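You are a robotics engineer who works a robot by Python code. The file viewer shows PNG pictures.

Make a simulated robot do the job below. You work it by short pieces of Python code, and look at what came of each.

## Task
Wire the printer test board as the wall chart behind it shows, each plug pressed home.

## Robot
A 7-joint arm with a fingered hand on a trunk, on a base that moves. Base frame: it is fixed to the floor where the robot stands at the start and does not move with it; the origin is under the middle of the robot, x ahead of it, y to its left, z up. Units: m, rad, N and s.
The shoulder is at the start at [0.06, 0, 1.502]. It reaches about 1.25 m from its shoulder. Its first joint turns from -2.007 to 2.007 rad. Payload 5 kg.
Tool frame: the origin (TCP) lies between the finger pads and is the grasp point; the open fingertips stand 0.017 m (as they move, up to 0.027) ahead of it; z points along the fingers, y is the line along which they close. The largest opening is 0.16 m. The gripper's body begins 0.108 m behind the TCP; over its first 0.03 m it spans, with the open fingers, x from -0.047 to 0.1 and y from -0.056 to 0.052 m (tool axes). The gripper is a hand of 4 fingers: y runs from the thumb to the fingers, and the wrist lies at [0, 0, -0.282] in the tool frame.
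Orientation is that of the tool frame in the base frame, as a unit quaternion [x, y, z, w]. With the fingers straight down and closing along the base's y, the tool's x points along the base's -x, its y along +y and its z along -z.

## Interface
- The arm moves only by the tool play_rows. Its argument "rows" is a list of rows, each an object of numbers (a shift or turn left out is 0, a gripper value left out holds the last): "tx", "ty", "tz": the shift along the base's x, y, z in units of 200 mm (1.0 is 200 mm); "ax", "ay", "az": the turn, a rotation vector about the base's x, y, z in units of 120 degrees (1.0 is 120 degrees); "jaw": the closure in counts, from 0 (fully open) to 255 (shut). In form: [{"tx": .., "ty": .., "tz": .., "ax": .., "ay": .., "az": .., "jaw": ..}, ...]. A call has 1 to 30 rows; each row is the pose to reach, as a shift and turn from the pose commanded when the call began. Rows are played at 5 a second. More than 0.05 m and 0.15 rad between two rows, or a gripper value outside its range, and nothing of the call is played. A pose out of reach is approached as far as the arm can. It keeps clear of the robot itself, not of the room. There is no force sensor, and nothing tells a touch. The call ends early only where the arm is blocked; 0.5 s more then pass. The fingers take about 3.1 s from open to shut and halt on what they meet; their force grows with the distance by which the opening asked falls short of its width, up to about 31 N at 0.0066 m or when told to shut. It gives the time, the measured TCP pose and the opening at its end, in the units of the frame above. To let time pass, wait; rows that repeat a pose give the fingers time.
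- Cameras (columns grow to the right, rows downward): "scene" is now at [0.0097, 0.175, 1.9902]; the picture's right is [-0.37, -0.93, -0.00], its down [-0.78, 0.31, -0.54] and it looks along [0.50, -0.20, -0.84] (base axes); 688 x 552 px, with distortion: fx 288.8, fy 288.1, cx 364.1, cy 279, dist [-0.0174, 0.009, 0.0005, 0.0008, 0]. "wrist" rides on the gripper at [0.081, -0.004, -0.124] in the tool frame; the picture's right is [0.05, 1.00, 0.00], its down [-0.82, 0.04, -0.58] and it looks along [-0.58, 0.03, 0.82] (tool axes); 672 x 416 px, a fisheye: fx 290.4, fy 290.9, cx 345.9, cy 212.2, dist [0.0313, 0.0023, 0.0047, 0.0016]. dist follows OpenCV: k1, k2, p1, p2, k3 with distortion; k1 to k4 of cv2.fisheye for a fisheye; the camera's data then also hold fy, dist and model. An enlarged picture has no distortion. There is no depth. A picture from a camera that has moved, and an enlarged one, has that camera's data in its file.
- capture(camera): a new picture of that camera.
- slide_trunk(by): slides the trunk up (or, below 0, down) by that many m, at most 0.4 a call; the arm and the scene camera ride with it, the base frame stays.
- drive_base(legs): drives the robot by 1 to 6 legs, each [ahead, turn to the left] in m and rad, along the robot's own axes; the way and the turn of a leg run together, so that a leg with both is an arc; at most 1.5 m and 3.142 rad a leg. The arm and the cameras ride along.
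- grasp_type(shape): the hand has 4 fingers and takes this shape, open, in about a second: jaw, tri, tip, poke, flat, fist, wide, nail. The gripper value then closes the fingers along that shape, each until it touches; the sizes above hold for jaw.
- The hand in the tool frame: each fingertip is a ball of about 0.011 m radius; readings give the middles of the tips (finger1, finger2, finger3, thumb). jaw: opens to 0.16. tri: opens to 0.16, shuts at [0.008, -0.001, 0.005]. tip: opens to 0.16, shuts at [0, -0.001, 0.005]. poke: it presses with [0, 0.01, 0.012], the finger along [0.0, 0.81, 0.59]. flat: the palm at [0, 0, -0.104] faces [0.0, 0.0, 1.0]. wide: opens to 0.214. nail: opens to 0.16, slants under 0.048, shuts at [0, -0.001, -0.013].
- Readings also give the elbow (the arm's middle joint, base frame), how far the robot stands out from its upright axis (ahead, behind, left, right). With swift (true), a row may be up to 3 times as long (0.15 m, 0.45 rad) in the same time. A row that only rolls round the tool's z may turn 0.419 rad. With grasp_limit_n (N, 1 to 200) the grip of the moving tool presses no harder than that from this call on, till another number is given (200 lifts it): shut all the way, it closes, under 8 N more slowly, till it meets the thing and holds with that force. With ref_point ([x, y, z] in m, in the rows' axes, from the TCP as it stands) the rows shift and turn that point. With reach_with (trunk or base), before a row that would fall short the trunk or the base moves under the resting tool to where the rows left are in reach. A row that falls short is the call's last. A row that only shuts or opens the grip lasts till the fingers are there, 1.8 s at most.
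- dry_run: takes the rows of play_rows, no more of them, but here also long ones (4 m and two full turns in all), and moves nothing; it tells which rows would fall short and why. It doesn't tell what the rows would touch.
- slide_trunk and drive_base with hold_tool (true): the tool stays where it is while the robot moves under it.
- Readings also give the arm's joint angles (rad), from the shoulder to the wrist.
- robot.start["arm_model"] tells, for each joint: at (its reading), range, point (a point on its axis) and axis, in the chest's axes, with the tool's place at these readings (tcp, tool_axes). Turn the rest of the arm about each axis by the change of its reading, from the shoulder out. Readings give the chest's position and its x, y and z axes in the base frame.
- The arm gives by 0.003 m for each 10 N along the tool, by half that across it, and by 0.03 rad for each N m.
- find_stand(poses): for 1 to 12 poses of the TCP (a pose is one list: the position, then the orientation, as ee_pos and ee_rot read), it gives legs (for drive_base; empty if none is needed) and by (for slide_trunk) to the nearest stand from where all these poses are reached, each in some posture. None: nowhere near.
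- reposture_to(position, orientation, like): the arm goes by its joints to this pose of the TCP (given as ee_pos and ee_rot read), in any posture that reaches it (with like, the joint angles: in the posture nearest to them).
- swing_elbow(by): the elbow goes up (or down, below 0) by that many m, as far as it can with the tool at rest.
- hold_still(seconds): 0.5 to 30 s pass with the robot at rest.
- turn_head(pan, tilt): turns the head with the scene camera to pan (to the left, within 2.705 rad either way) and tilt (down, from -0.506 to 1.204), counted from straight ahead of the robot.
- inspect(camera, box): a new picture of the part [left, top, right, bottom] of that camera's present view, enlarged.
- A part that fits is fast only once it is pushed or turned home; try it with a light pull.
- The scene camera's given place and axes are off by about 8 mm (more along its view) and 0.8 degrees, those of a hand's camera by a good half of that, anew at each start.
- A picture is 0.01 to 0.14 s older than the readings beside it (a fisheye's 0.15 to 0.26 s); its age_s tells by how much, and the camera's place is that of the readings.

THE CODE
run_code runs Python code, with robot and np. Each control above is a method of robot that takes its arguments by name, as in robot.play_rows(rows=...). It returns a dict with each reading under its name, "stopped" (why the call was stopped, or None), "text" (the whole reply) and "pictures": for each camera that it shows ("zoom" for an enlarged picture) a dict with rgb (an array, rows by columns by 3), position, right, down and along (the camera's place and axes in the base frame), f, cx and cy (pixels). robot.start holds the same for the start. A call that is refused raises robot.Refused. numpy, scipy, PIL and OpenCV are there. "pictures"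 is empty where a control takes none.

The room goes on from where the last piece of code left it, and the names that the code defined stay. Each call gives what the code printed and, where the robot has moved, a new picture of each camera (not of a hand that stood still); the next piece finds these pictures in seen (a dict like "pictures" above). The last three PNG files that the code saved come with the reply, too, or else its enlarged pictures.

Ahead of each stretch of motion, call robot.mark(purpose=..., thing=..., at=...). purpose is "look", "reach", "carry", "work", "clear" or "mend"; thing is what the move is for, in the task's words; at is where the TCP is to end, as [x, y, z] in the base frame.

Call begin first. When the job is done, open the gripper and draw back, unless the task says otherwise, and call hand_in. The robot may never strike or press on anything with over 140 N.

Request:
begin()

```text
The code runs in /workdir/runs/start0.
clock: 0.0
ee_pos: [0.3586, -0.6468, 1.1299]
ee_rot: [0.0, 1.0, 0.001, 0.0]
finger_gap: 0.1602
shape: jaw
fingertips: [[0.0301, 0.0894, 0.007], [0.0003, 0.0906, 0.0071], [-0.0303, 0.0901, 0.0072], [-0.0002, -0.0919, 0.0043]]
joint angles: [1.396, 0.953, 0.367, 1.642, -0.508, 0.644, -2.328]
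elbow: [0.1482, -0.4224, 1.7576]
trunk travel left (down, up): [-0.857, 0.133]
robot x, y, heading: [0.0027, -0.0033, -0.002]
stands out: [0.428, 0.31, 0.35, 0.755]
chest position: [-0.0008, 0.0002, 1.5013]
chest axes: [[1.0, 0.0, 0.0], [0.0, 1.0, 0.0002], [0.0, -0.0002, 1.0]]
head pan, tilt: [-0.379, 1.004]
at 0 s; pictures: scene, wrist
```

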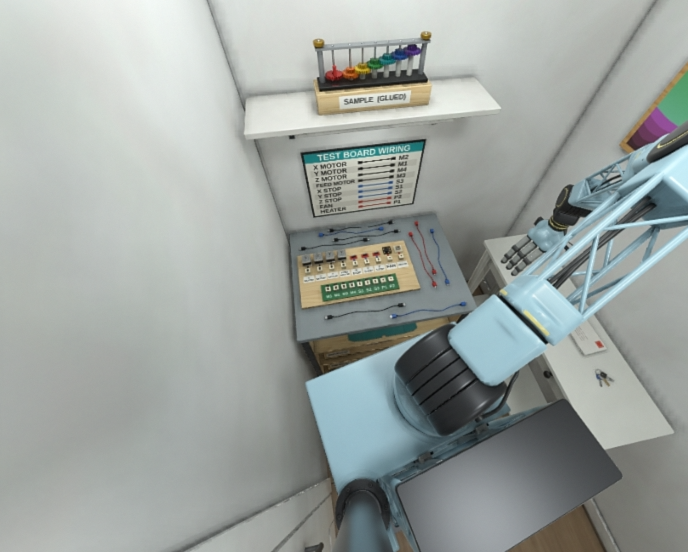

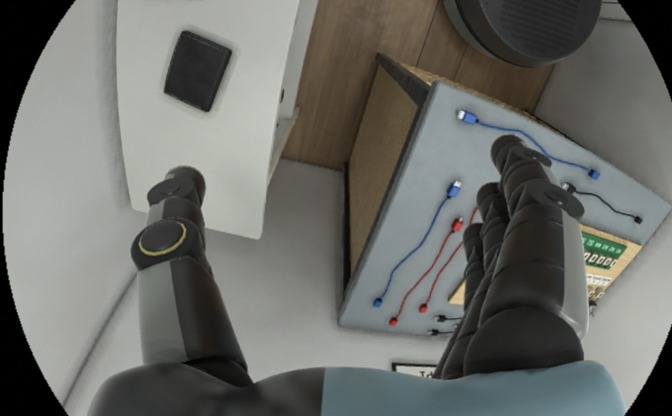

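```python
import json
print({k:(v if k not in('pictures','text') else None) for k,v in robot.start.items()})
from PIL import Image
def save(r,name,key='zoom'):
    p=r['pictures'][key] if 'pictures' in r else r
    Image.fromarray(p['rgb']).save(name); return p
z1=save(robot.inspect(camera='scene',box=[295,130,435,225]),'chart.png')
z2=save(robot.inspect(camera='scene',box=[280,205,485,350]),'table.png')
z3=save(robot.inspect(camera='scene',box=[295,235,425,315]),'board.png')
for z in (z1,z2,z3): print({k:(v if k!='rgb' else v.shape) for k,v in z.items()})
```

```text
{'stopped': None, 'text': None, 'clock': 0.0, 'ee_pos': [0.3586, -0.6468, 1.1299], 'ee_rot': [0.0, 1.0, 0.001, 0.0], 'finger_gap': 0.1602, 'shape': 'jaw', 'fingertips': [[0.0301, 0.0894, 0.007], [0.0003, 0.0906, 0.0071], [-0.0303, 0.0901, 0.0072], [-0.0002, -0.0919, 0.0043]], 'joint angles': [1.396, 0.953, 0.367, 1.642, -0.508, 0.644, -2.328], 'elbow': [0.1482, -0.4224, 1.7576], 'trunk travel left (down, up)': [-0.857, 0.133], 'robot x, y, heading': [0.0027, -0.0033, -0.002], 'stands out': [0.428, 0.31, 0.35, 0.755], 'chest position': [-0.0008, 0.0002, 1.5013], 'chest axes': [[1.0, 0.0, 0.0], [0.0, 1.0, 0.0002], [0.0, -0.0002, 1.0]], 'head pan, tilt': [-0.379, 1.004], 'pictures': None, 'arm_model': {'at': [1.39609, 0.95208, 0.36634, 1.64253, -0.50824, 0.64315, -2.32862], 'range': [[-1.95477, 1.95477], [-0.31416, 2.70526], [-2.56563, 2.56563], [0.03491, 2.56563], [-2.86234, 2.86234], [-2.00713, 2.00713], [-3.00197, 3.00197]], 'point': [[0.06, 0.0003, -0.0999], [0.06, 0.0003, 0.0001], [0.0812, -0.1198, 0.087], [0.15, -0.4204, 0.2568], [0.2217, -0.5172, 0.1615], [0.3582, -0.6465, -0.0892], [0.3582, -0.6465, -0.1592]], 'axis': [[0.0, -0.0002, -1.0], [0.9848, 0.1739, 0.0], [0.1416, -0.8021, 0.5802], [0.8833, 0.367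, 0.2918], [0.4357, -0.4124, -0.8001], [0.6873, 0.7264, -0.0002], [0.0, -0.0003, -1.0]], 'slides': [False, False, False, False, False, False, False], 'tcp': [0.3582, -0.6465, -0.3709], 'tool_axes': [[-1.0, -0.0001, 0.0], [-0.0001, 1.0, -0.0003], [0.0, -0.0003, -1.0]]}}
{'position': array([0.0097, 0.175 , 1.9902]), 'right': array([-3.696e-01, -9.292e-01, -2.000e-04]), 'down': array([-0.7838,  0.3119, -0.5369]), 'along': array([ 0.499 , -0.1983, -0.8436]), 'f': 1411.8, 'cx': 340.2, 'cy': 773.7, 'age_s': 0.022, 'rgb': (548, 688, 3)}
{'position': array([0.0097, 0.175 , 1.9902]), 'right': array([-3.696e-01, -9.292e-01, -2.000e-04]), 'down': array([-0.7838,  0.3119, -0.5369]), 'along': array([ 0.499 , -0.1983, -0.8436]), 'f': 966.3, 'cx': 282.3, 'cy': 279.1, 'age_s': 0.022, 'rgb': (548, 688, 3)}
{'position': array([0.0097, 0.175 , 1.9902]), 'right': array([-3.696e-01, -9.292e-01, -2.000e-04]), 'down': array([-0.7838,  0.3119, -0.5369]), 'along': array([ 0.499 , -0.1983, -0.8436]), 'f': 1525.9, 'cx': 365.8, 'cy': 295.1, 'age_s': 0.022, 'rgb': (548, 688, 3)}
at 0 s; pictures: chart.png, table.png, board.png
```

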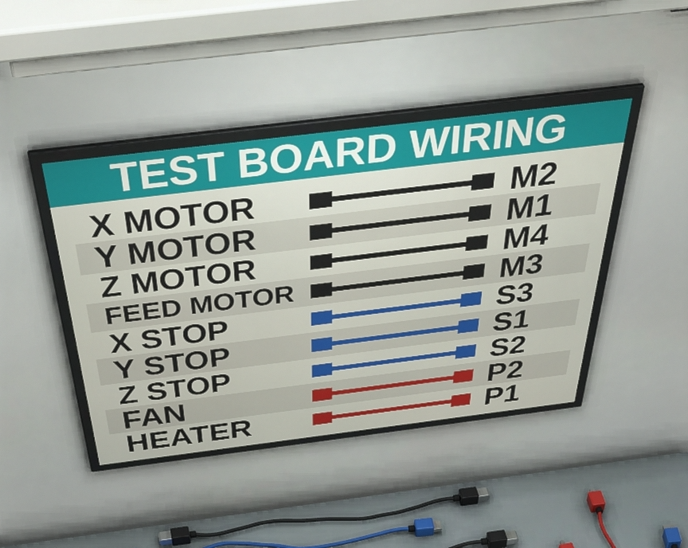

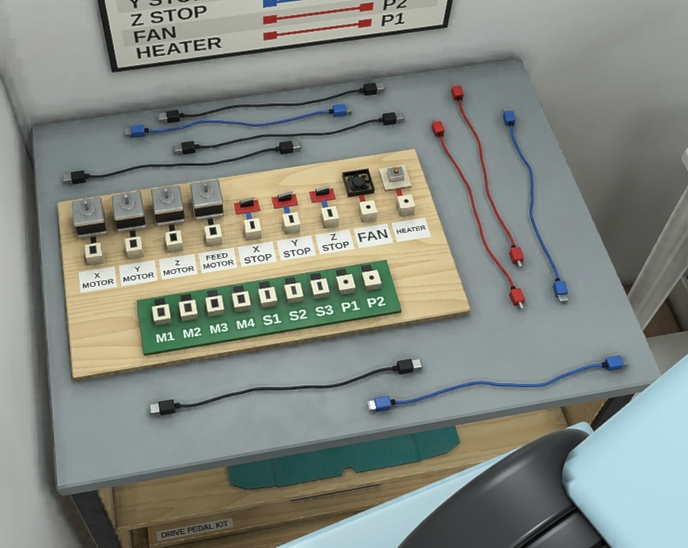

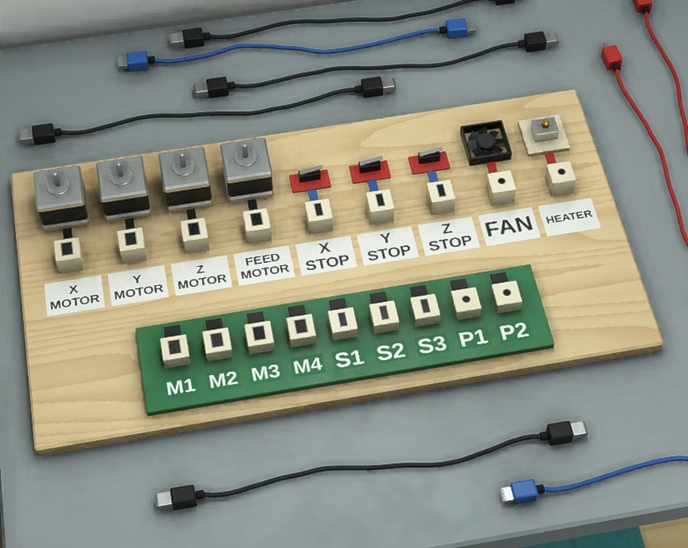

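```python
z4=save(robot.inspect(camera='scene',box=[298,245,358,305]),'a.png')
z5=save(robot.inspect(camera='scene',box=[355,238,415,298]),'b.png')
z6=save(robot.inspect(camera='scene',box=[385,265,475,330]),'c.png')
for z in (z4,z5,z6): print({k:(v if k!='rgb' else v.shape) for k,v in z.items()})
for k,z in robot.start['pictures'].items(): print(k,{k:(v if k!='rgb' else v.shape) for k,v in z.items()})
```

```text
{'position': array([0.0097, 0.175 , 1.9902]), 'right': array([-3.696e-01, -9.292e-01, -2.000e-04]), 'down': array([-0.7838,  0.3119, -0.5369]), 'along': array([ 0.499 , -0.1983, -0.8436]), 'f': 2628.6, 'cx': 673.1, 'cy': 310.4, 'age_s': 0.022, 'rgb': (548, 688, 3)}
{'position': array([0.0097, 0.175 , 1.9902]), 'right': array([-3.696e-01, -9.292e-01, -2.000e-04]), 'down': array([-0.7838,  0.3119, -0.5369]), 'along': array([ 0.499 , -0.1983, -0.8436]), 'f': 2628.6, 'cx': 153.7, 'cy': 374.2, 'age_s': 0.022, 'rgb': (548, 688, 3)}
{'position': array([0.0097, 0.175 , 1.9902]), 'right': array([-3.696e-01, -9.292e-01, -2.000e-04]), 'down': array([-0.7838,  0.3119, -0.5369]), 'along': array([ 0.499 , -0.1983, -0.8436]), 'f': 2202.8, 'cx': -159.2, 'cy': 132.3, 'age_s': 0.022, 'rgb': (548, 688, 3)}
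scene {'position': array([0.0097, 0.175 , 1.9902]), 'right': array([-3.696e-01, -9.292e-01, -2.000e-04]), 'down': array([-0.7838,  0.3119, -0.5369]), 'along': array([ 0.499 , -0.1983, -0.8436]), 'f': 288.8, 'cx': 364.1, 'cy': 279.0, 'fy': 288.1, 'dist': array([-0.0174,  0.009 ,  0.0005,  0.0008,  0.    ]), 'model': 'radial', 'age_s': 0.022, 'rgb': (552, 688, 3)}
wrist {'position': array([ 0.277 , -0.6513,  1.2549]), 'right': array([-0.0504,  0.9988, -0.    ]), 'down': array([0.8151, 0.0411, 0.5779]), 'along': array([ 0.5772,  0.0291, -0.8161]), 'f': 290.4, 'cx': 345.9, 'cy': 212.2, 'fy': 290.9, 'dist': array([0.0313, 0.0023, 0.0047, 0.0016]), 'model': 'fisheye', 'age_s': 0.176, 'rgb': (416, 672, 3)}
at 0 s; pictures: a.png, b.png, c.png
```

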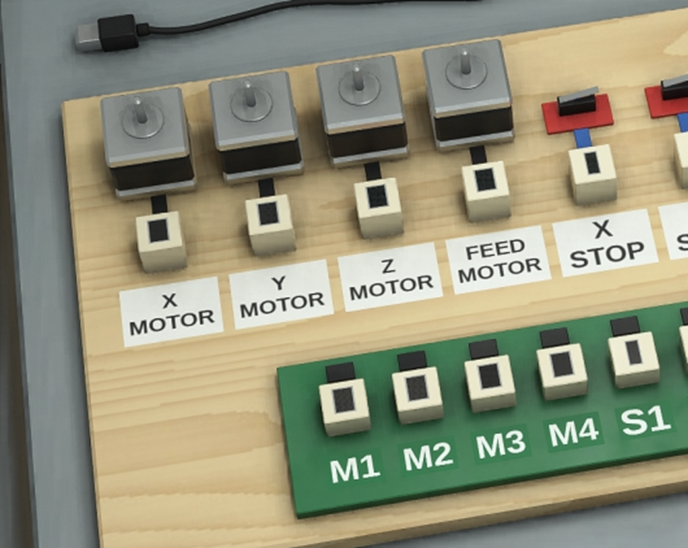

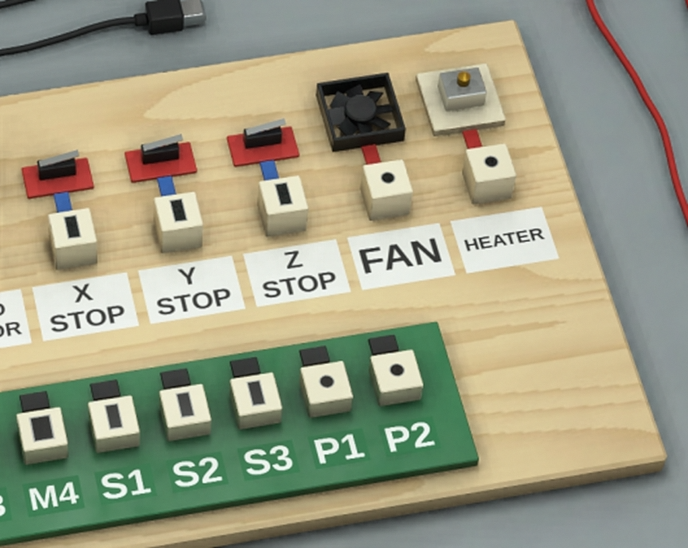

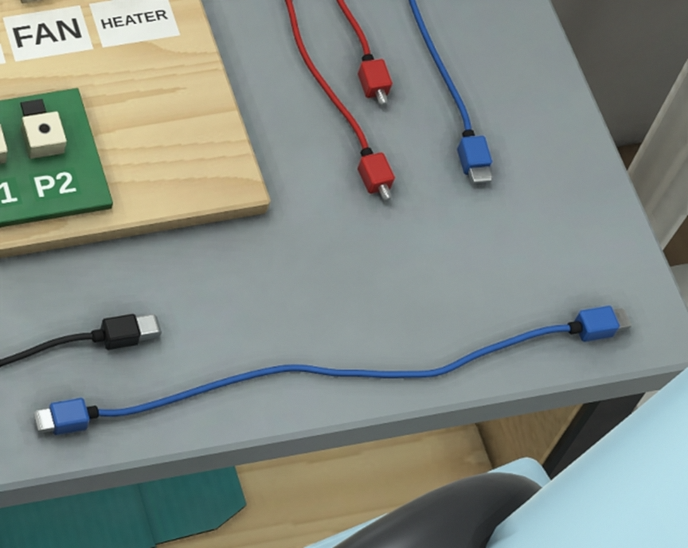

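```python
import cv2
def ray(p,u,v):
    if 'dist' in p and p.get('model')=='fisheye':
        K=np.array([[p['f'],0,p['cx']],[0,p['fy'],p['cy']],[0,0,1.]])
        xy=cv2.fisheye.undistortPoints(np.array([[[u,v]]],float),K,np.array(p['dist'],float)).ravel()
    elif 'dist' in p:
        K=np.array([[p['f'],0,p['cx']],[0,p['fy'],p['cy']],[0,0,1.]])
        xy=cv2.undistortPoints(np.array([[[u,v]]],float),K,np.array(p['dist'],float)).ravel()
    else:
        xy=np.array([(u-p['cx'])/p['f'],(v-p['cy'])/p['f']])
    d=xy[0]*np.array(p['right'])+xy[1]*np.array(p['down'])+np.array(p['along'])
    return np.array(p['position'],float),d/np.linalg.norm(d)
def onz(p,u,v,z):
    o,d=ray(p,u,v); return o+d*(z-o[2])/d[2]
def tri(rays):
    A=np.zeros((3,3));b=np.zeros(3)
    for o,d in rays:
        M=np.eye(3)-np.outer(d,d);A+=M;b+=M@o
    x=np.linalg.solve(A,b)
    return x,[float(np.linalg.norm((np.eye(3)-np.outer(d,d))@(x-o))) for o,d in rays]
def proj(p,X):
    X=np.asarray(X,float); d=X-np.array(p['position'])
    c=np.stack([d@np.array(p['right']),d@np.array(p['down']),d@np.array(p['along'])],-1)
    if 'dist' not in p:
        return np.stack([p['cx']+p['f']*c[...,0]/c[...,2],p['cy']+p['f']*c[...,1]/c[...,2]],-1)
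    K=np.array([[p['f'],0,p['cx']],[0,p['fy'],p['cy']],[0,0,1.]])
    if p['model']=='fisheye':
        r=cv2.fisheye.projectPoints(c.reshape(-1,1,3),np.zeros(3),np.zeros(3),K,np.array(p['dist'],float))[0]
    else:
        r=cv2.projectPoints(c.reshape(-1,1,3),np.zeros(3),np.zeros(3),K,np.array(p['dist'],float))[0]
    return r.reshape(X.shape[:-1]+(2,))
np.set_printoptions(precision=4,suppress=True,linewidth=150)
w1=save(robot.inspect(camera='wrist',box=[330,160,500,350]),'a.png')
w2=save(robot.inspect(camera='wrist',box=[420,70,672,270]),'b.png')
z7=save(robot.inspect(camera='scene',box=[395,205,475,305]),'c.png')
for z in (w1,w2,z7): print({k:(v if k!='rgb' else v.shape) for k,v in z.items()})
```

```text
{'position': array([ 0.277 , -0.6513,  1.2549]), 'right': array([-0.0504,  0.9988, -0.    ]), 'down': array([0.8151, 0.0411, 0.5779]), 'along': array([ 0.5772,  0.0291, -0.8161]), 'f': 885.3, 'cx': 83.9, 'cy': 175.5, 'age_s': 0.176, 'rgb': (672, 672, 3)}
{'position': array([ 0.277 , -0.6513,  1.2549]), 'right': array([-0.0504,  0.9988, -0.    ]), 'down': array([0.8151, 0.0411, 0.5779]), 'along': array([ 0.5772,  0.0291, -0.8161]), 'f': 271.5, 'cx': 89.5, 'cy': 582.2, 'age_s': 0.176, 'rgb': (672, 672, 3)}
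{'position': array([0.0097, 0.175 , 1.9902]), 'right': array([-0.3696, -0.9292, -0.0002]), 'down': array([-0.7838,  0.3119, -0.5369]), 'along': array([ 0.499 , -0.1983, -0.8436]), 'f': 1573.6, 'cx': -43.0, 'cy': 405.7, 'age_s': 0.022, 'rgb': (548, 688, 3)}
at 0 s; pictures: a.png, b.png, c.png
```

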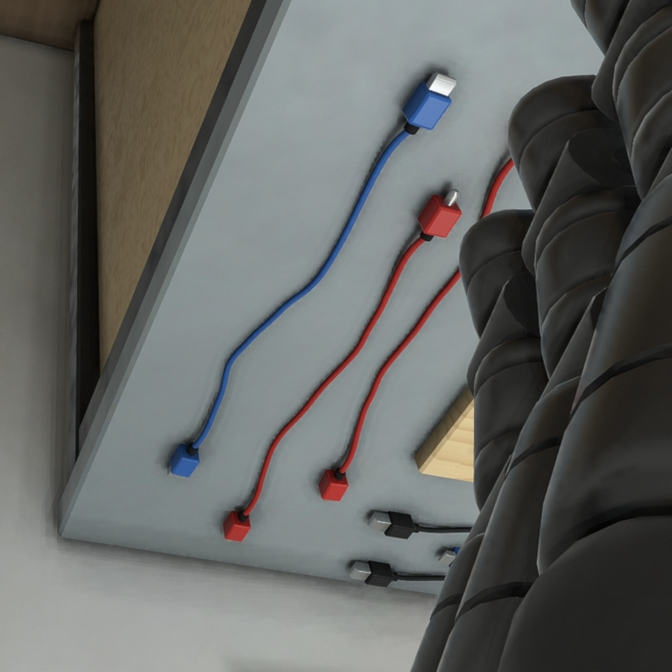

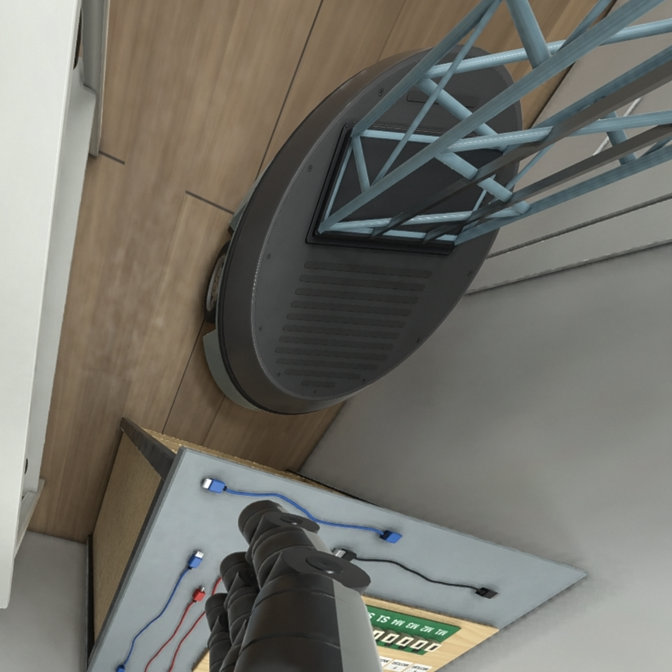

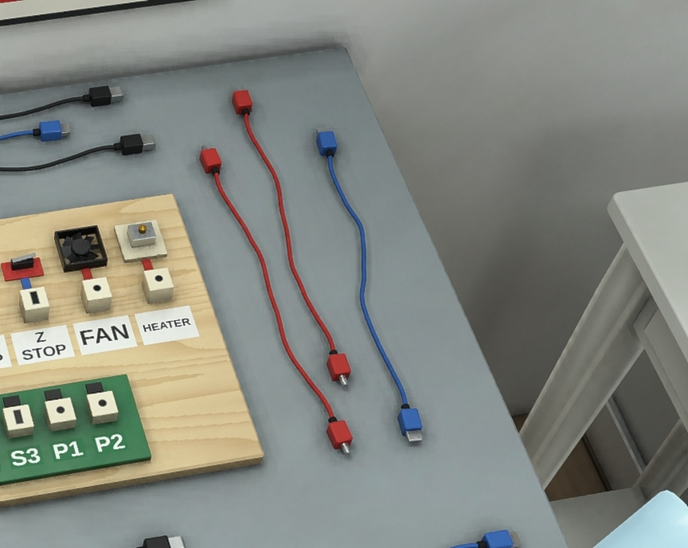

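```python
pairs={'blueR near':((410,420),(427,106)),'blueR far':((327,142),(184,461)),'red2 near':((339,367),(440,215)),'red2 far':((242,102),(237,526)),'red1 far':((210,159),(333,484)),'blk':((131,144),(399,524)),'blk2':((100,96),(378,573)),'corner':((346,46),(62,537))}
for k,(a,b) in pairs.items():
    print(k,*tri([ray(z7,*a),ray(w1,*b)]))
print(tri([ray(z2,614,363),ray(w2,217,486)]),tri([ray(z2,381,403),ray(w2,391,536)]),tri([ray(z2,166,407),ray(w2,486,592)]),tri([ray(z2,58,486),ray(w2,588,574)]))
```

```text
blueR near [ 0.5245 -0.4507  0.8384] [0.007717246868887522, 0.007717246868887498]
blueR far [ 0.8455 -0.5465  0.8281] [0.0019880509025570923, 0.0019880509025571413]
red2 near [ 0.5984 -0.4217  0.8367] [0.006020765341319795, 0.006020765341319995]
red2 far [ 0.9235 -0.4936  0.8297] [0.00083952918661194, 0.0008395291866120157]
red1 far [ 0.8646 -0.428   0.8316] [0.0027821983826411345, 0.0027821983826412018]
blk [ 0.9095 -0.3646  0.834 ] [0.0019139450355569075, 0.0019139450355570966]
blk2 [ 0.9802 -0.3639  0.8333] [0.000835935210112528, 0.0008359352101126455]
corner [ 0.9624 -0.6356  0.8191] [0.0004901079840184504, 0.00049010798401828]
(array([ 0.3921, -0.4551,  0.8445]), [0.008446640555705681, 0.00844664055570567]) (array([ 0.4553, -0.1419,  0.8455]), [0.006486754151320891, 0.006486754151320772]) (array([0.5561, 0.1188, 0.8451]), [0.0037362822752786905, 0.003736282275278721]) (array([0.5079, 0.276 , 0.8404]), [0.001851728367325104, 0.0018517283673251794])
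at 0 s; pictures: none, as the robot has not moved
```

```python
def ortho(p,z,xr,yr,res=0.001,grid=0.1):
    xs=np.arange(xr[1],xr[0],-res); ys=np.arange(yr[1],yr[0],-res)
    X,Y=np.meshgrid(xs,ys,indexing='ij')
    uv=proj(p,np.stack([X,Y,np.full_like(X,z)],-1)).astype(np.float32)
    im=cv2.remap(p['rgb'],uv[...,0],uv[...,1],cv2.INTER_CUBIC)
    if grid:
        for x in np.arange(np.ceil(xr[0]/grid)*grid,xr[1],grid):
            r=int(round((xr[1]-x)/res)); cv2.line(im,(0,r),(12,r),(255,255,0),1); cv2.putText(im,'%.2f'%x,(14,r+4),0,0.4,(255,255,0),1)
        for y in np.arange(np.ceil(yr[0]/grid)*grid,yr[1],grid):
            c=int(round((yr[1]-y)/res)); cv2.line(im,(c,0),(c,12),(255,255,0),1); cv2.putText(im,'%.2f'%y,(c-15,24),0,0.4,(255,255,0),1)
    return im
Image.fromarray(ortho(z2,0.83,(0.3,1.25),(-0.75,0.4))).save('a.png')
for nm,uv in dict(fl=(58,486),bl=(34,127),br=(521,59),fr=(660,380)).items(): print(nm,onz(z2,*uv,0.828))
for nm,uv in dict(fl=(74,374),bl=(58,203),br=(415,150),fr=(469,308)).items(): print('board',nm,onz(z2,*uv,0.843))
s=robot.start['pictures']['scene']
```

```text
fl [0.5153 0.2771 0.828 ]
bl [1.1081 0.1618 0.828 ]
br [ 0.9542 -0.6288  0.828 ]
fr [ 0.3619 -0.5082  0.828 ]
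board fl [0.6518 0.2168 0.843 ]
board bl [0.9353 0.1647 0.843 ]
board br [ 0.8315 -0.3713  0.843 ]
board fr [ 0.549  -0.3167  0.843 ]
at 0 s; pictures: a.png
```

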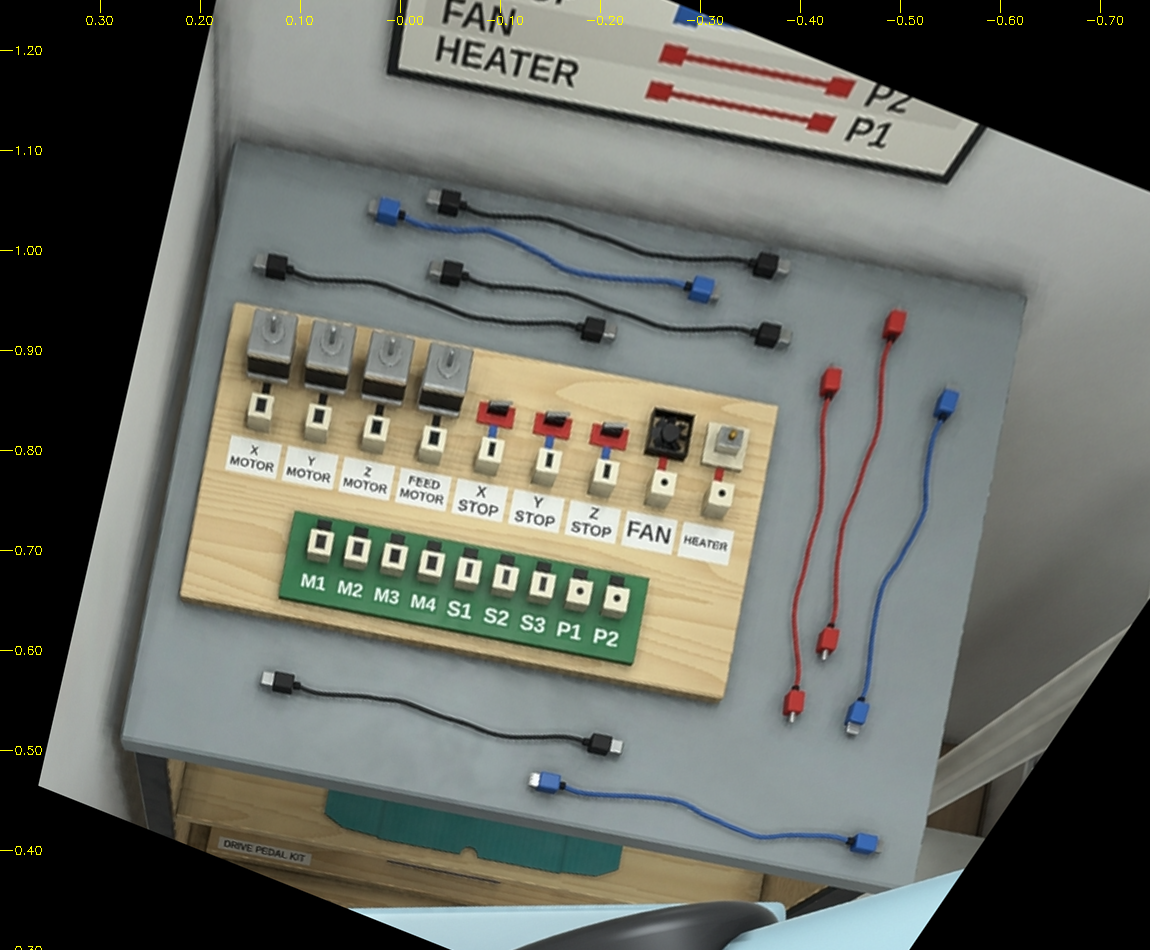

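```python
import time
ang=np.radians(-11.0); U=np.array([np.cos(ang),np.sin(ang),0]); V=np.array([-np.sin(ang),np.cos(ang),0]); Z=np.array([0,0,1.])
RT=np.stack([U,V,Z],1)
def T(p): return np.asarray(p)@RT
def B(p): return RT@np.asarray(p,float)
for uv in [(30,532),(86,540),(302,468),(343,405),(472,292),(122,420),(88,538)]: print(uv,T(onz(w2,*uv,0)))
for uv in [(0,36),(72,52),(92,22)]: print('w1',uv,T(onz(w1,*uv,0)))
for nm,uv in dict(fl=(58,486),bl=(34,127),br=(521,59),fr=(660,380)).items(): print(nm,T(onz(z2,*uv,0.828)))
w0=robot.start['pictures']['wrist']
w3=save(robot.inspect(camera='wrist',box=[250,120,450,400]),'a.png')
z8=save(robot.inspect(camera='scene',box=[200,0,520,260]),'b.png')
z9=save(robot.inspect(camera='scene',box=[250,280,600,552]),'c.png')
```

```text
(30, 532) [ 1.0314 -0.7364  0.    ]
(86, 540) [ 1.0071 -0.4539  0.    ]
(302, 468) [0.4435 0.3805 0.    ]
(343, 405) [0.2067 0.3782 0.    ]
(472, 292) [-0.15    0.5488  0.    ]
(122, 420) [ 0.4599 -0.4375  0.    ]
(88, 538) [ 0.9937 -0.4466  0.    ]
w1 (0, 36) [ 1.0311 -0.5646 -0.    ]
w1 (72, 52) [ 1.0312 -0.4489  0.    ]
w1 (92, 22) [ 0.9734 -0.4309  0.    ]
fl [0.4529 0.3703 0.828 ]
bl [1.0568 0.3702 0.828 ]
br [ 1.0566 -0.4351  0.828 ]
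fr [ 0.4523 -0.4298  0.828 ]
at 0 s; pictures: a.png, b.png, c.png
```

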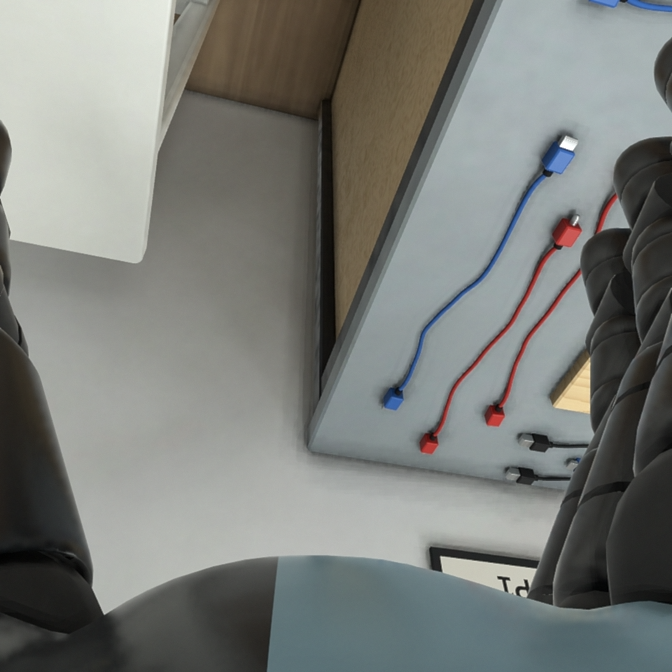

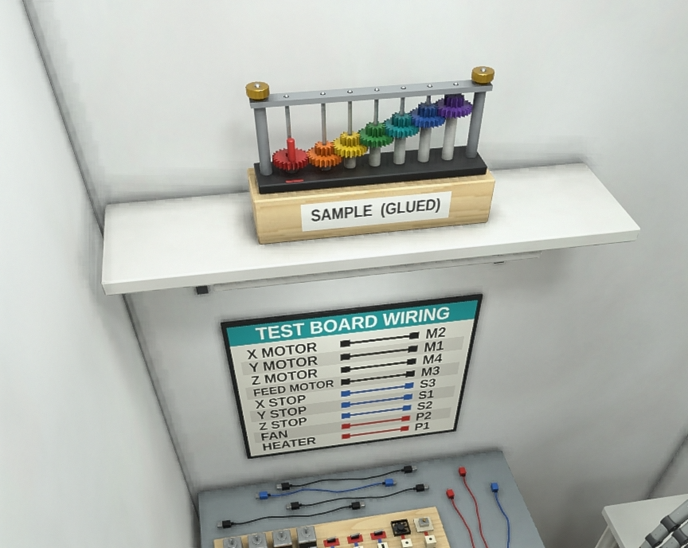

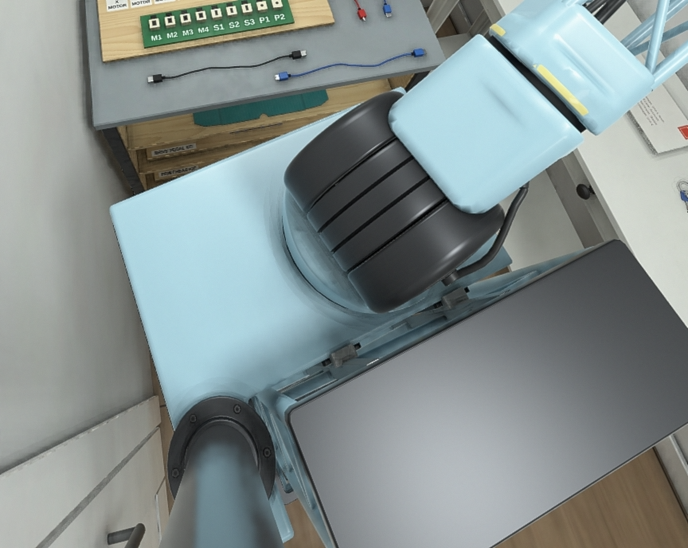

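```python
def onplane(p,u,v,n,c):
    o,d=ray(p,u,v); return o+d*(c-n@o)/(n@d)
sb=T(onplane(z8,105,205,U,1.05)); print('shelf back L',sb,T(onplane(z8,588,165,U,1.05)))
print('front',T(onz(z8,103,285,sb[2])),T(onz(z8,640,229,sb[2])))
print('chart',T(onplane(z8,247,459,U,1.05)),T(onplane(z8,482,295,U,1.05)))
robot.mark(purpose='reach',thing='first lead plug',at=[0.56,0.10,0.85])
r=robot.grasp_type(shape='tip'); print(r['text'])
```

```text
shelf back L [1.05   0.3702 1.5144] [ 1.05   -0.4402  1.5081]
front [0.8249 0.3657 1.5144] [ 0.8252 -0.4282  1.5144]
chart [1.05   0.2335 0.9294] [ 1.05   -0.2914  1.2888]
clock: 0.9
ee_pos: [0.3586, -0.6468, 1.1299]
ee_rot: [0.0, 1.0, 0.001, 0.0]
finger_gap: 0.1602
shape: tip
fingertips: [[0.0303, 0.1243, -0.0142], [0.0003, 0.0906, 0.0071], [-0.0304, 0.124, -0.014], [0.0004, -0.0933, 0.0037]]
joint angles: [1.396, 0.953, 0.367, 1.642, -0.508, 0.644, -2.328]
elbow: [0.1482, -0.4224, 1.7576]
trunk travel left (down, up): [-0.857, 0.133]
robot x, y, heading: [0.0027, -0.0033, -0.002]
stands out: [0.428, 0.31, 0.35, 0.756]
chest position: [-0.0007, 0.0001, 1.5013]
chest axes: [[1.0, 0.0, 0.0], [0.0, 1.0, 0.0003], [0.0, -0.0003, 1.0]]
head pan, tilt: [-0.379, 1.004]
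at 1 s; pictures: scene, wrist
```

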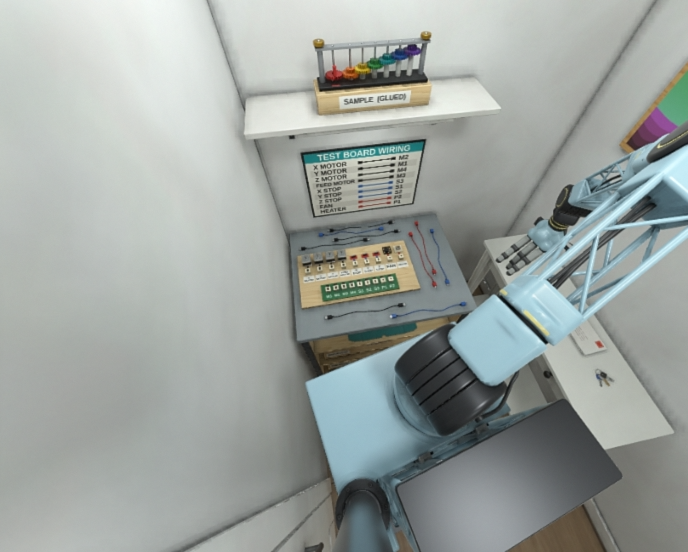

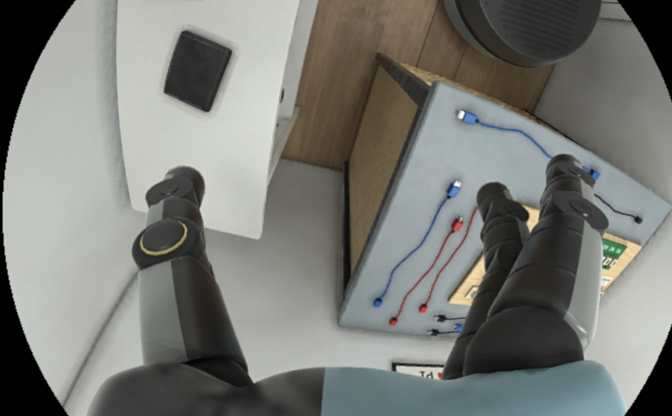

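```python
from scipy.spatial.transform import Rotation as Rot
from scipy.optimize import least_squares
am=robot.start['arm_model']
Q0=np.array(am['at']);PT=np.array(am['point']);AX=np.array(am['axis']);AX/=np.linalg.norm(AX,axis=1)[:,None]
RNG=np.array(am['range'])
def fk(q,chest=(0,0,1.5013),cR=np.eye(3)):
    R=np.eye(3);t=np.zeros(3);pts=[]
    for i in range(7):
        pts.append(R@PT[i]+t)
        Ri=Rot.from_rotvec(AX[i]*(q[i]-Q0[i])).as_matrix()
        t=t+R@(PT[i]-Ri@PT[i]);R=R@Ri
    c=np.array(chest)
    return cR@(R@np.array(am['tcp'])+t)+c, cR@R@np.array(am['tool_axes']).T, np.array(pts)@cR.T+c
for z in (0.15,0.25,0.32):
    print(z,[np.round(onz(w2,*uv,z)[:2],3) for uv in [(300,412),(250,400),(220,350),(225,260),(400,365),(470,270),(520,110),(440,50)]])
print('floor',[np.round(onz(w2,*uv,0.05)[:2],3) for uv in [(203,340),(215,390),(250,412)]])
# chest platform
print([np.round(onz(z9,*uv,1.37),3) for uv in [(110,207),(400,88),(510,265)]])
print(robot.dry_run(rows=[{'tx':1.0,'ty':3.0,'tz':-0.5}])['text'])
```

```text
0.15 [array([0.302, 0.078]), array([ 0.277, -0.108]), array([ 0.155, -0.252]), array([-0.028, -0.299]), array([0.162, 0.333]), array([-0.044,  0.38 ]), array([-0.281,  0.284]), array([-0.338,  0.051])]
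0.25 [array([0.3  , 0.012]), array([ 0.277, -0.157]), array([ 0.166, -0.288]), array([-0.001, -0.331]), array([0.173, 0.244]), array([-0.015,  0.286]), array([-0.231,  0.199]), array([-0.283, -0.013])]
0.32 [array([ 0.299, -0.034]), array([ 0.277, -0.192]), array([ 0.174, -0.313]), array([ 0.019, -0.353]), array([0.18 , 0.181]), array([0.005, 0.221]), array([-0.195,  0.14 ]), array([-0.244, -0.057])]
floor [array([ 0.122, -0.28 ]), array([ 0.254, -0.197]), array([ 0.314, -0.044])]
[array([0.184, 0.237, 1.37 ]), array([ 0.189, -0.121,  1.37 ]), array([-0.019, -0.122,  1.37 ])]
every row is in reach
fingertips at the last pose, as now bent (base frame): [[0.528, 0.077, 1.044], [0.558, 0.043, 1.023], [0.588, 0.077, 1.044], [0.558, -0.14, 1.026]]
at 1 s; pictures: scene, wrist
```

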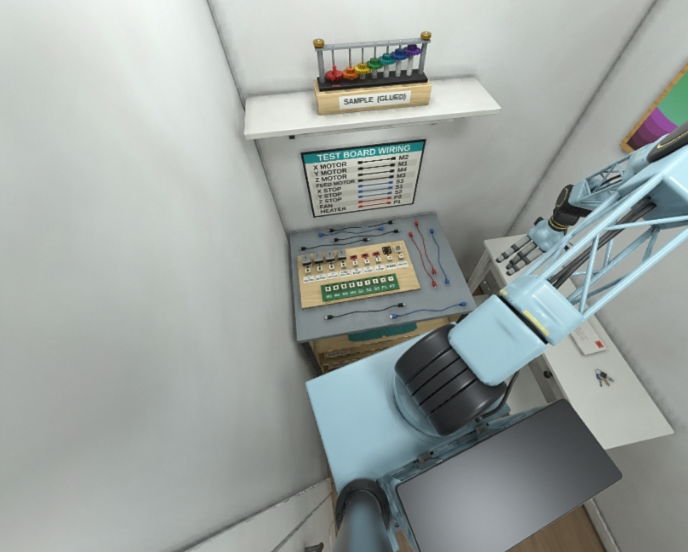

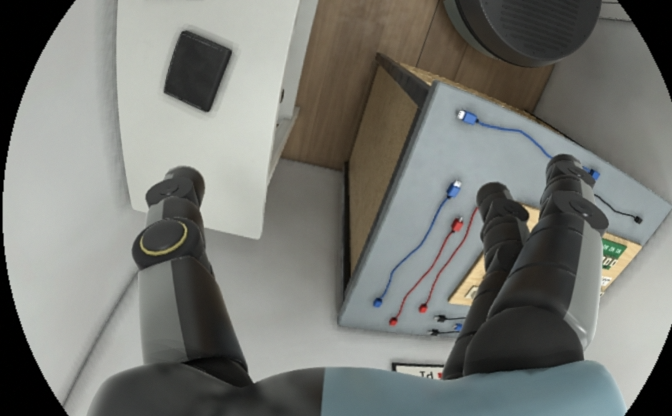

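```python
def nrm(v): v=np.asarray(v,float); return v/np.linalg.norm(v)
def tool_from_plug(a,n,th,rho=0.,sk=0.):
    # a: plug axis toward its tip; n: the plug's face that lay up; th: angle tool z to a
    a=nrm(a); n=nrm(n-a*(a@n)); w=np.cross(a,n)
    y=nrm(w+np.tan(rho)*n-np.tan(sk)*a)
    z=np.cos(th)*a-np.sin(th)*n; z=nrm(z-y*(y@z))
    return np.stack([np.cross(y,z),y,z],1)
def ik(p,R,q0,chest,cR=np.eye(3),wq=None):
    def f(q):
        pp,RR,pts=fk(q,chest,cR)
        return np.r_[(pp-p)*30,Rot.from_matrix(RR@R.T).as_rotvec()*10,0.3*(q[2]-0.2),0.01*(q-q0)]
    s=least_squares(f,np.clip(q0,RNG[:,0]+1e-3,RNG[:,1]-1e-3),bounds=(RNG[:,0],RNG[:,1]))
    pp,RR,pts=fk(s.x,chest,cR)
    return s.x,np.linalg.norm(pp-p),np.linalg.norm(Rot.from_matrix(RR@R.T).as_rotvec()),pts
d=np.radians
for zs in (1.25,):
  ch=B([0.09,0,zs])
  for nm,p,a,n in [('insR X',(0.79,0.295,0.88),-Z,-V),('insR M1',(0.665,0.21,0.88),-Z,-V),('insR P2',(0.665,-0.09,0.88),-Z,-V),('insL',(0.79,-0.05,0.88),-Z,V),
                 ('gr right',(0.53,-0.1,0.84),-V,Z),('gr right back',(0.99,-0.1,0.84),-V,Z),('gr left',(0.53,0.22,0.84),V,Z),('gr left back',(0.93,0.3,0.84),V,Z),('gr front',(0.55,0.1,0.84),-U,Z),('gr back',(0.9,-0.3,0.84),U,Z)]:
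    R=tool_from_plug(a,n,d(42))
    out=[]
    for q5,q7 in [(0,-2.5),(0,0),(0,2.5)]:
        q,e,er,pts=ik(B(p),R,np.array([0,1,0.2,1.5,q5,0.7,q7]),ch,RT)
        if e<0.002 and er<0.01 and not any(np.allclose(q,o,atol=0.1) for o in out): out.append(q); print(nm,np.round(q,2),'elbow',np.round(T(pts[3]),2),'wrist',np.round(T(pts[5]),2))
    if not out: print(nm,'none')
```

```text
insR X [ 0.47  1.23  0.87  1.79 -0.22  0.35 -3.  ] elbow [ 0.59 -0.19  1.39] wrist [0.79 0.11 1.09]
insR X [-0.01  0.98  0.2   1.79 -1.99 -0.62 -0.92] elbow [0.59 0.01 1.49] wrist [0.79 0.11 1.09]
insR X [-0.01  0.98  0.2   1.79  1.15  0.62  2.22] elbow [0.59 0.01 1.49] wrist [0.79 0.11 1.09]
insR M1 [ 0.7   1.18  0.87  2.13 -0.34  0.2  -3.  ] elbow [ 0.53 -0.28  1.42] wrist [0.67 0.02 1.09]
insR M1 [ 0.14  0.88  0.2   2.13 -1.78 -0.59 -1.33] elbow [ 0.56 -0.05  1.53] wrist [0.67 0.02 1.09]
insR M1 [0.14 0.88 0.2  2.13 1.36 0.59 1.82] elbow [ 0.56 -0.05  1.53] wrist [0.67 0.02 1.09]
insR P2 [ 1.36  1.47  1.15  1.96 -0.82  0.86 -3.  ] elbow [ 0.29 -0.48  1.28] wrist [ 0.66 -0.28  1.09]
insR P2 [ 0.66  0.92  0.2   1.96 -2.46 -0.79 -1.13] elbow [ 0.49 -0.25  1.52] wrist [ 0.67 -0.28  1.09]
insR P2 [0.66 0.92 0.2  1.96 0.68 0.79 2.02] elbow [ 0.49 -0.25  1.52] wrist [ 0.67 -0.28  1.09]
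insL [-0.06  0.98  0.2   1.77  1.99 -1.01 -2.  ] elbow [0.59 0.03 1.49] wrist [0.79 0.14 1.09]
insL [-0.06  0.98  0.2   1.77 -1.15  1.01  1.14] elbow [0.59 0.04 1.49] wrist [0.79 0.14 1.09]
gr right [-0.08  1.    0.2   2.35 -1.54  0.98 -1.3 ] elbow [0.59 0.04 1.48] wrist [0.53 0.11 1.03]
gr right [-1.12  1.35 -0.82  2.35  0.73  0.22  3.  ] elbow [0.39 0.43 1.33] wrist [0.53 0.11 1.03]
gr right back [-0.03  1.34  0.2   1.04 -1.13  1.23 -2.38] elbow [0.64 0.02 1.32] wrist [0.99 0.11 1.03]
gr right back [-0.65  1.8  -1.46  1.05  0.87  1.11  3.  ] elbow [0.56 0.26 1.13] wrist [0.99 0.11 1.03]
gr left [ 0.18  1.01  0.2   2.38  1.78  0.68 -1.93] elbow [ 0.59 -0.07  1.48] wrist [0.53 0.01 1.03]
gr left [ 0.18  1.01  0.2   2.38 -1.36 -0.68  1.21] elbow [ 0.59 -0.07  1.48] wrist [0.53 0.01 1.03]
gr left back [ 0.01  1.23  0.2   1.3   0.96  0.82 -0.7 ] elbow [0.64 0.01 1.38] wrist [0.93 0.09 1.03]
gr front [-0.    1.06  0.2   1.83 -0.05  1.1  -1.35] elbow [0.61 0.01 1.46] wrist [0.76 0.1  1.03]
gr back [ 1.17  1.35  0.87  1.82 -2.86  0.4  -2.98] elbow [ 0.37 -0.44  1.33] wrist [ 0.69 -0.3   1.03]
gr back [ 0.67  1.06  0.2   1.82 -0.59 -0.52  1.57] elbow [ 0.51 -0.28  1.46] wrist [ 0.69 -0.3   1.03]
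at 1 s; pictures: none, as the robot has not moved
```

```python
robot.mark(purpose='reach',thing='stand at the test board',at=[0.32,-0.72,1.13])
r=robot.drive_base(legs=[[0,-0.19],[0.09,0]]); print(r['text'])
r=robot.slide_trunk(by=-0.25,hold_tool=True); print(r['text'])
```

```text
clock: 3.4
ee_pos: [0.3196, -0.7197, 1.1301]
ee_rot: [0.095, 0.996, 0.0, 0.001]
finger_gap: 0.1602
shape: tip
fingertips: [[0.0303, 0.1218, -0.0127], [-0.0001, 0.0903, 0.006], [-0.0293, 0.1228, -0.0133], [0.0004, -0.0933, 0.0037]]
joint angles: [1.396, 0.951, 0.367, 1.642, -0.508, 0.644, -2.328]
elbow: [0.1571, -0.4605, 1.7571]
trunk travel left (down, up): [-0.857, 0.133]
robot x, y, heading: [0.0907, -0.018, -0.194]
stands out: [0.428, 0.31, 0.35, 0.755]
chest position: [0.089, -0.017, 1.5009]
chest axes: [[0.9822, -0.1877, -0.0003], [0.1877, 0.9822, 0.0003], [0.0002, -0.0003, 1.0]]
head pan, tilt: [-0.379, 1.004]
clock: 7.6
ee_pos: [0.3193, -0.7201, 1.1309]
ee_rot: [0.095, 0.996, 0.0, 0.001]
finger_gap: 0.1602
shape: tip
fingertips: [[0.0303, 0.1218, -0.0127], [-0.0001, 0.0903, 0.006], [-0.0293, 0.1228, -0.0133], [0.0004, -0.0933, 0.0037]]
joint angles: [1.496, 0.639, 0.515, 1.604, -0.358, 0.993, -2.438]
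elbow: [0.1344, -0.3607, 1.6312]
trunk travel left (down, up): [-0.607, 0.383]
robot x, y, heading: [0.0905, -0.0179, -0.194]
stands out: [0.425, 0.31, 0.35, 0.756]
chest position: [0.0888, -0.0182, 1.2522]
chest axes: [[0.9822, -0.1878, -0.0001], [0.1878, 0.9822, 0.0003], [0.0, -0.0003, 1.0]]
head pan, tilt: [-0.379, 1.004]
at 8 s; pictures: scene, wrist
```

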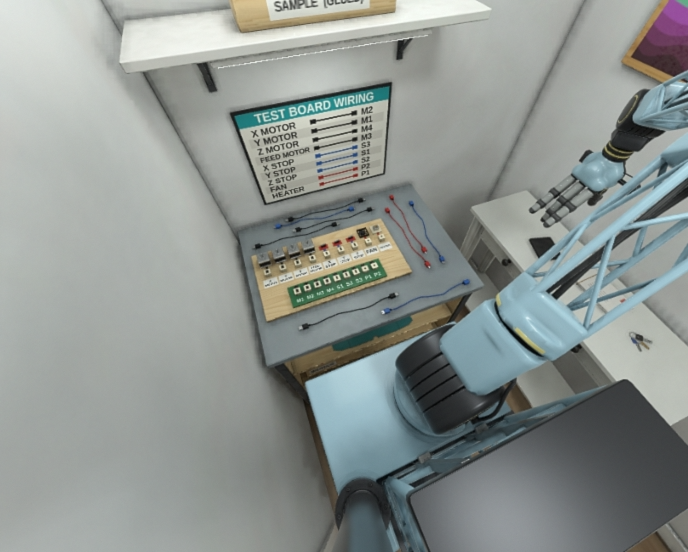

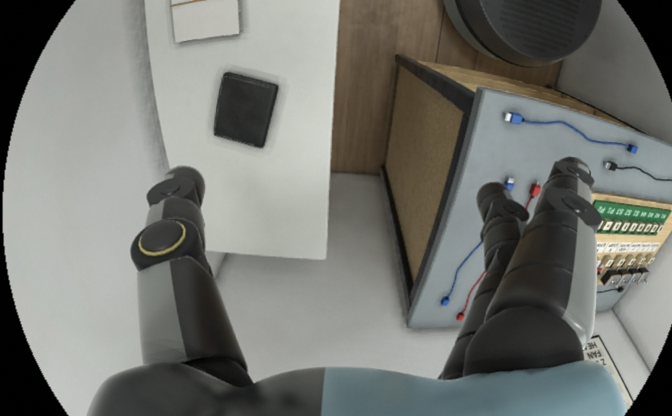

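```python
last=r
def zoom_at(cam,P,half,name=None,ref=None):
    # enlarged picture centred on base point P
    if ref is None: ref=robot.capture(camera=cam)['pictures'][cam]
    uv=proj(ref,np.asarray(P,float)); H,W=ref['rgb'].shape[:2]
    hx=half; hy=half*(0.8 if cam=='scene' else 1.0)
    cx=min(max(uv[0],hx),W-hx); cy=min(max(uv[1],hy),H-hy)
    r=robot.inspect(camera=cam,box=[int(round(cx-hx)),int(round(cy-hy)),int(round(cx+hx)),int(round(cy+hy))])
    p=r['pictures']['zoom']; p['reading']={k:v for k,v in r.items() if k not in('pictures','text')}
    if name: Image.fromarray(p['rgb']).save(name)
    return p
s1=robot.capture(camera='scene')['pictures']['scene']
print({k:v for k,v in s1.items() if k!='rgb'})
sA=zoom_at('scene',B([0.73,0.2,0.86]),45,'a.png',s1)
sB=zoom_at('scene',B([0.73,-0.05,0.86]),45,'b.png',s1)
sC=zoom_at('scene',B([0.98,0.08,0.84]),57,'c.png',s1)
print(sA['f'],sA['reading'])
```

```text
{'position': array([0.1314, 0.1528, 1.7412]), 'right': array([-0.5376, -0.8432, -0.0002]), 'down': array([-0.7114,  0.4536, -0.5368]), 'along': array([ 0.4528, -0.2884, -0.8437]), 'f': 288.8, 'cx': 364.1, 'cy': 279.0, 'fy': 288.1, 'dist': array([-0.0174,  0.009 ,  0.0005,  0.0008,  0.    ]), 'model': 'radial', 'age_s': 0.049}
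2184.8 {'stopped': None, '7.57 times; it has an f, cx and cy of its own': ''}
at 8 s; pictures: a.png, b.png, c.png
```

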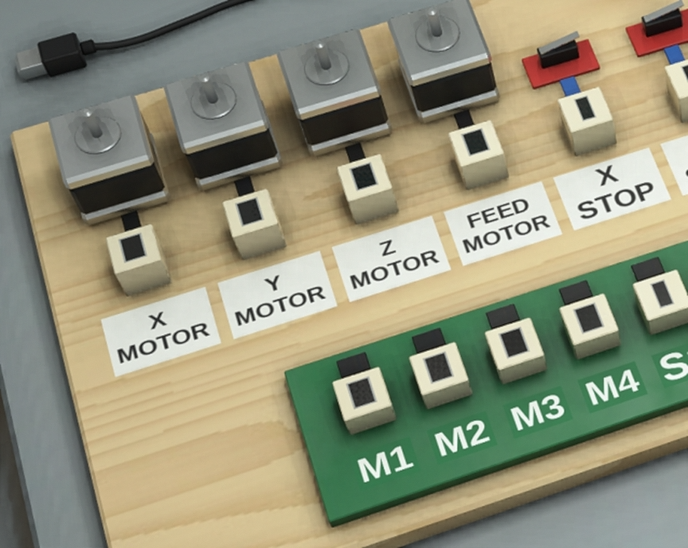

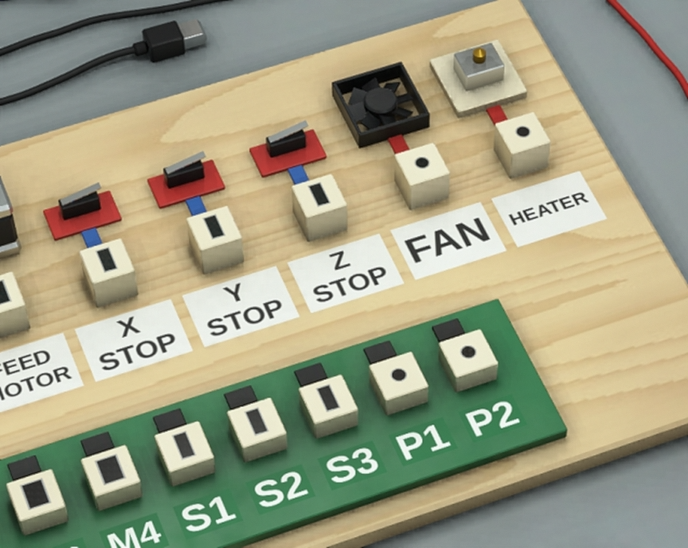

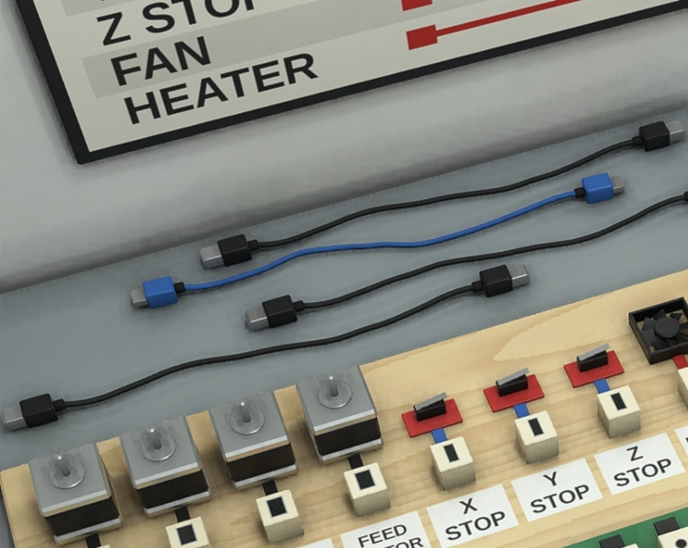

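```python
from scipy.spatial.transform import Slerp
from scipy.interpolate import PchipInterpolator, CubicSpline
ST={'r':last}
def pose(r=None):
    r=r or ST['r']; return np.array(r['ee_pos'],float),Rot.from_quat(r['ee_rot']).as_matrix()
def rang(A,Bm): return np.linalg.norm(Rot.from_matrix(A@Bm.T).as_rotvec())
def path(wps,start=None,v=0.04,w=0.12,ease=True,smooth=2):
    # wps: list of (p,R); returns dense poses, corners rounded, eased at both ends
    P=[start or pose()]+list(wps)
    seg=[max(np.linalg.norm(P[i+1][0]-P[i][0])/v,rang(P[i+1][1],P[i][1])/w,1e-3) for i in range(len(P)-1)]
    s=np.r_[0,np.cumsum(seg)]; L=s[-1]
    pos=PchipInterpolator(s,np.array([a[0] for a in P])); sl=Slerp(s,Rot.from_matrix([a[1] for a in P]))
    for extra in range(0,40):
        n=int(np.ceil(L))+(2 if ease and L>1.5 else 0)+extra
        wts=np.ones(n)
        if ease and n>=4: wts[0]=0.45;wts[-1]=0.3;wts[-2]=0.7
        t=np.minimum(np.cumsum(wts)/wts.sum()*L,L)
        out=[(pos(x),sl(x).as_matrix()) for x in t]
        al=[P[0]]+out
        if max(np.linalg.norm(al[i+1][0]-al[i][0]) for i in range(n))<min(0.049,v*1.25) and max(rang(al[i+1][1],al[i][1]) for i in range(n))<0.147: break
    return out
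def torows(poses,start,jaws=None):
    rows=[]
    for i,(p,R) in enumerate(poses):
        t=(p-start[0])/0.2; a=Rot.from_matrix(R@start[1].T).as_rotvec()/np.radians(120)
        row=dict(tx=float(t[0]),ty=float(t[1]),tz=float(t[2]),ax=float(a[0]),ay=float(a[1]),az=float(a[2]))
        if jaws is not None and jaws[i] is not None: row['jaw']=float(jaws[i])
        rows.append(row)
    return rows
def brief(r):
    p,R=pose(r)
    print('t',r['clock'],'stop',r['stopped'],'uvz',T(p),'gap',r['finger_gap'],'q',r['joint angles'],'elbow',np.round(T(r['elbow']),2),'chest z',r['chest position'][2])
def play(poses,start=None,jaw=None,**kw):
    start=start or pose(); jaws=[jaw]*len(poses) if not isinstance(jaw,list) else jaw
    k=int(np.ceil(len(poses)/30)); n=int(np.ceil(len(poses)/k))
    for i in range(0,len(poses),n):
        r=robot.play_rows(rows=torows(poses[i:i+n],start,jaws[i:i+n]),**kw); ST['r']=r
        start=poses[min(i+n,len(poses))-1]
        if r['stopped']: print('STOPPED',r['stopped']); break
    ST['cmd']=start
    brief(r); p,R=pose(); print(' err mm',np.round(T(p-start[0])*1000,1),'rot',np.round(T(Rot.from_matrix(R@start[1].T).as_rotvec()),4))
    return r
def dry(poses,start=None):
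    start=start or pose(); st=max(1,int(np.ceil(len(poses)/30)))
    ps=poses[::-1][::st][::-1]
    print(robot.dry_run(rows=torows(ps,start))['text'])
def go(wps,jaw=None,v=0.04,w=0.12,start=None,**kw):
    start=start or pose(); return play(path(wps,start,v,w),start,jaw,**kw)
Rg=tool_from_plug(-V,Z,d(50))
wp1=(B([0.70,-0.22,1.03]),Rot.from_rotvec(-Z*d(25)).as_matrix()@tool_from_plug(-V,Z,d(70)))
wp2=(B([0.66,0.0,0.98]),Rg)
wp3=(B([0.53,-0.1,0.88]),Rg)
dry(path([wp1,wp2,wp3]))
```

```text
every row is in reach
fingertips at the last pose, as now bent (base frame): [[0.379, -0.19, 0.909], [0.412, -0.186, 0.875], [0.388, -0.145, 0.87], [0.592, -0.219, 0.877]]
at 8 s; pictures: scene, wrist
```

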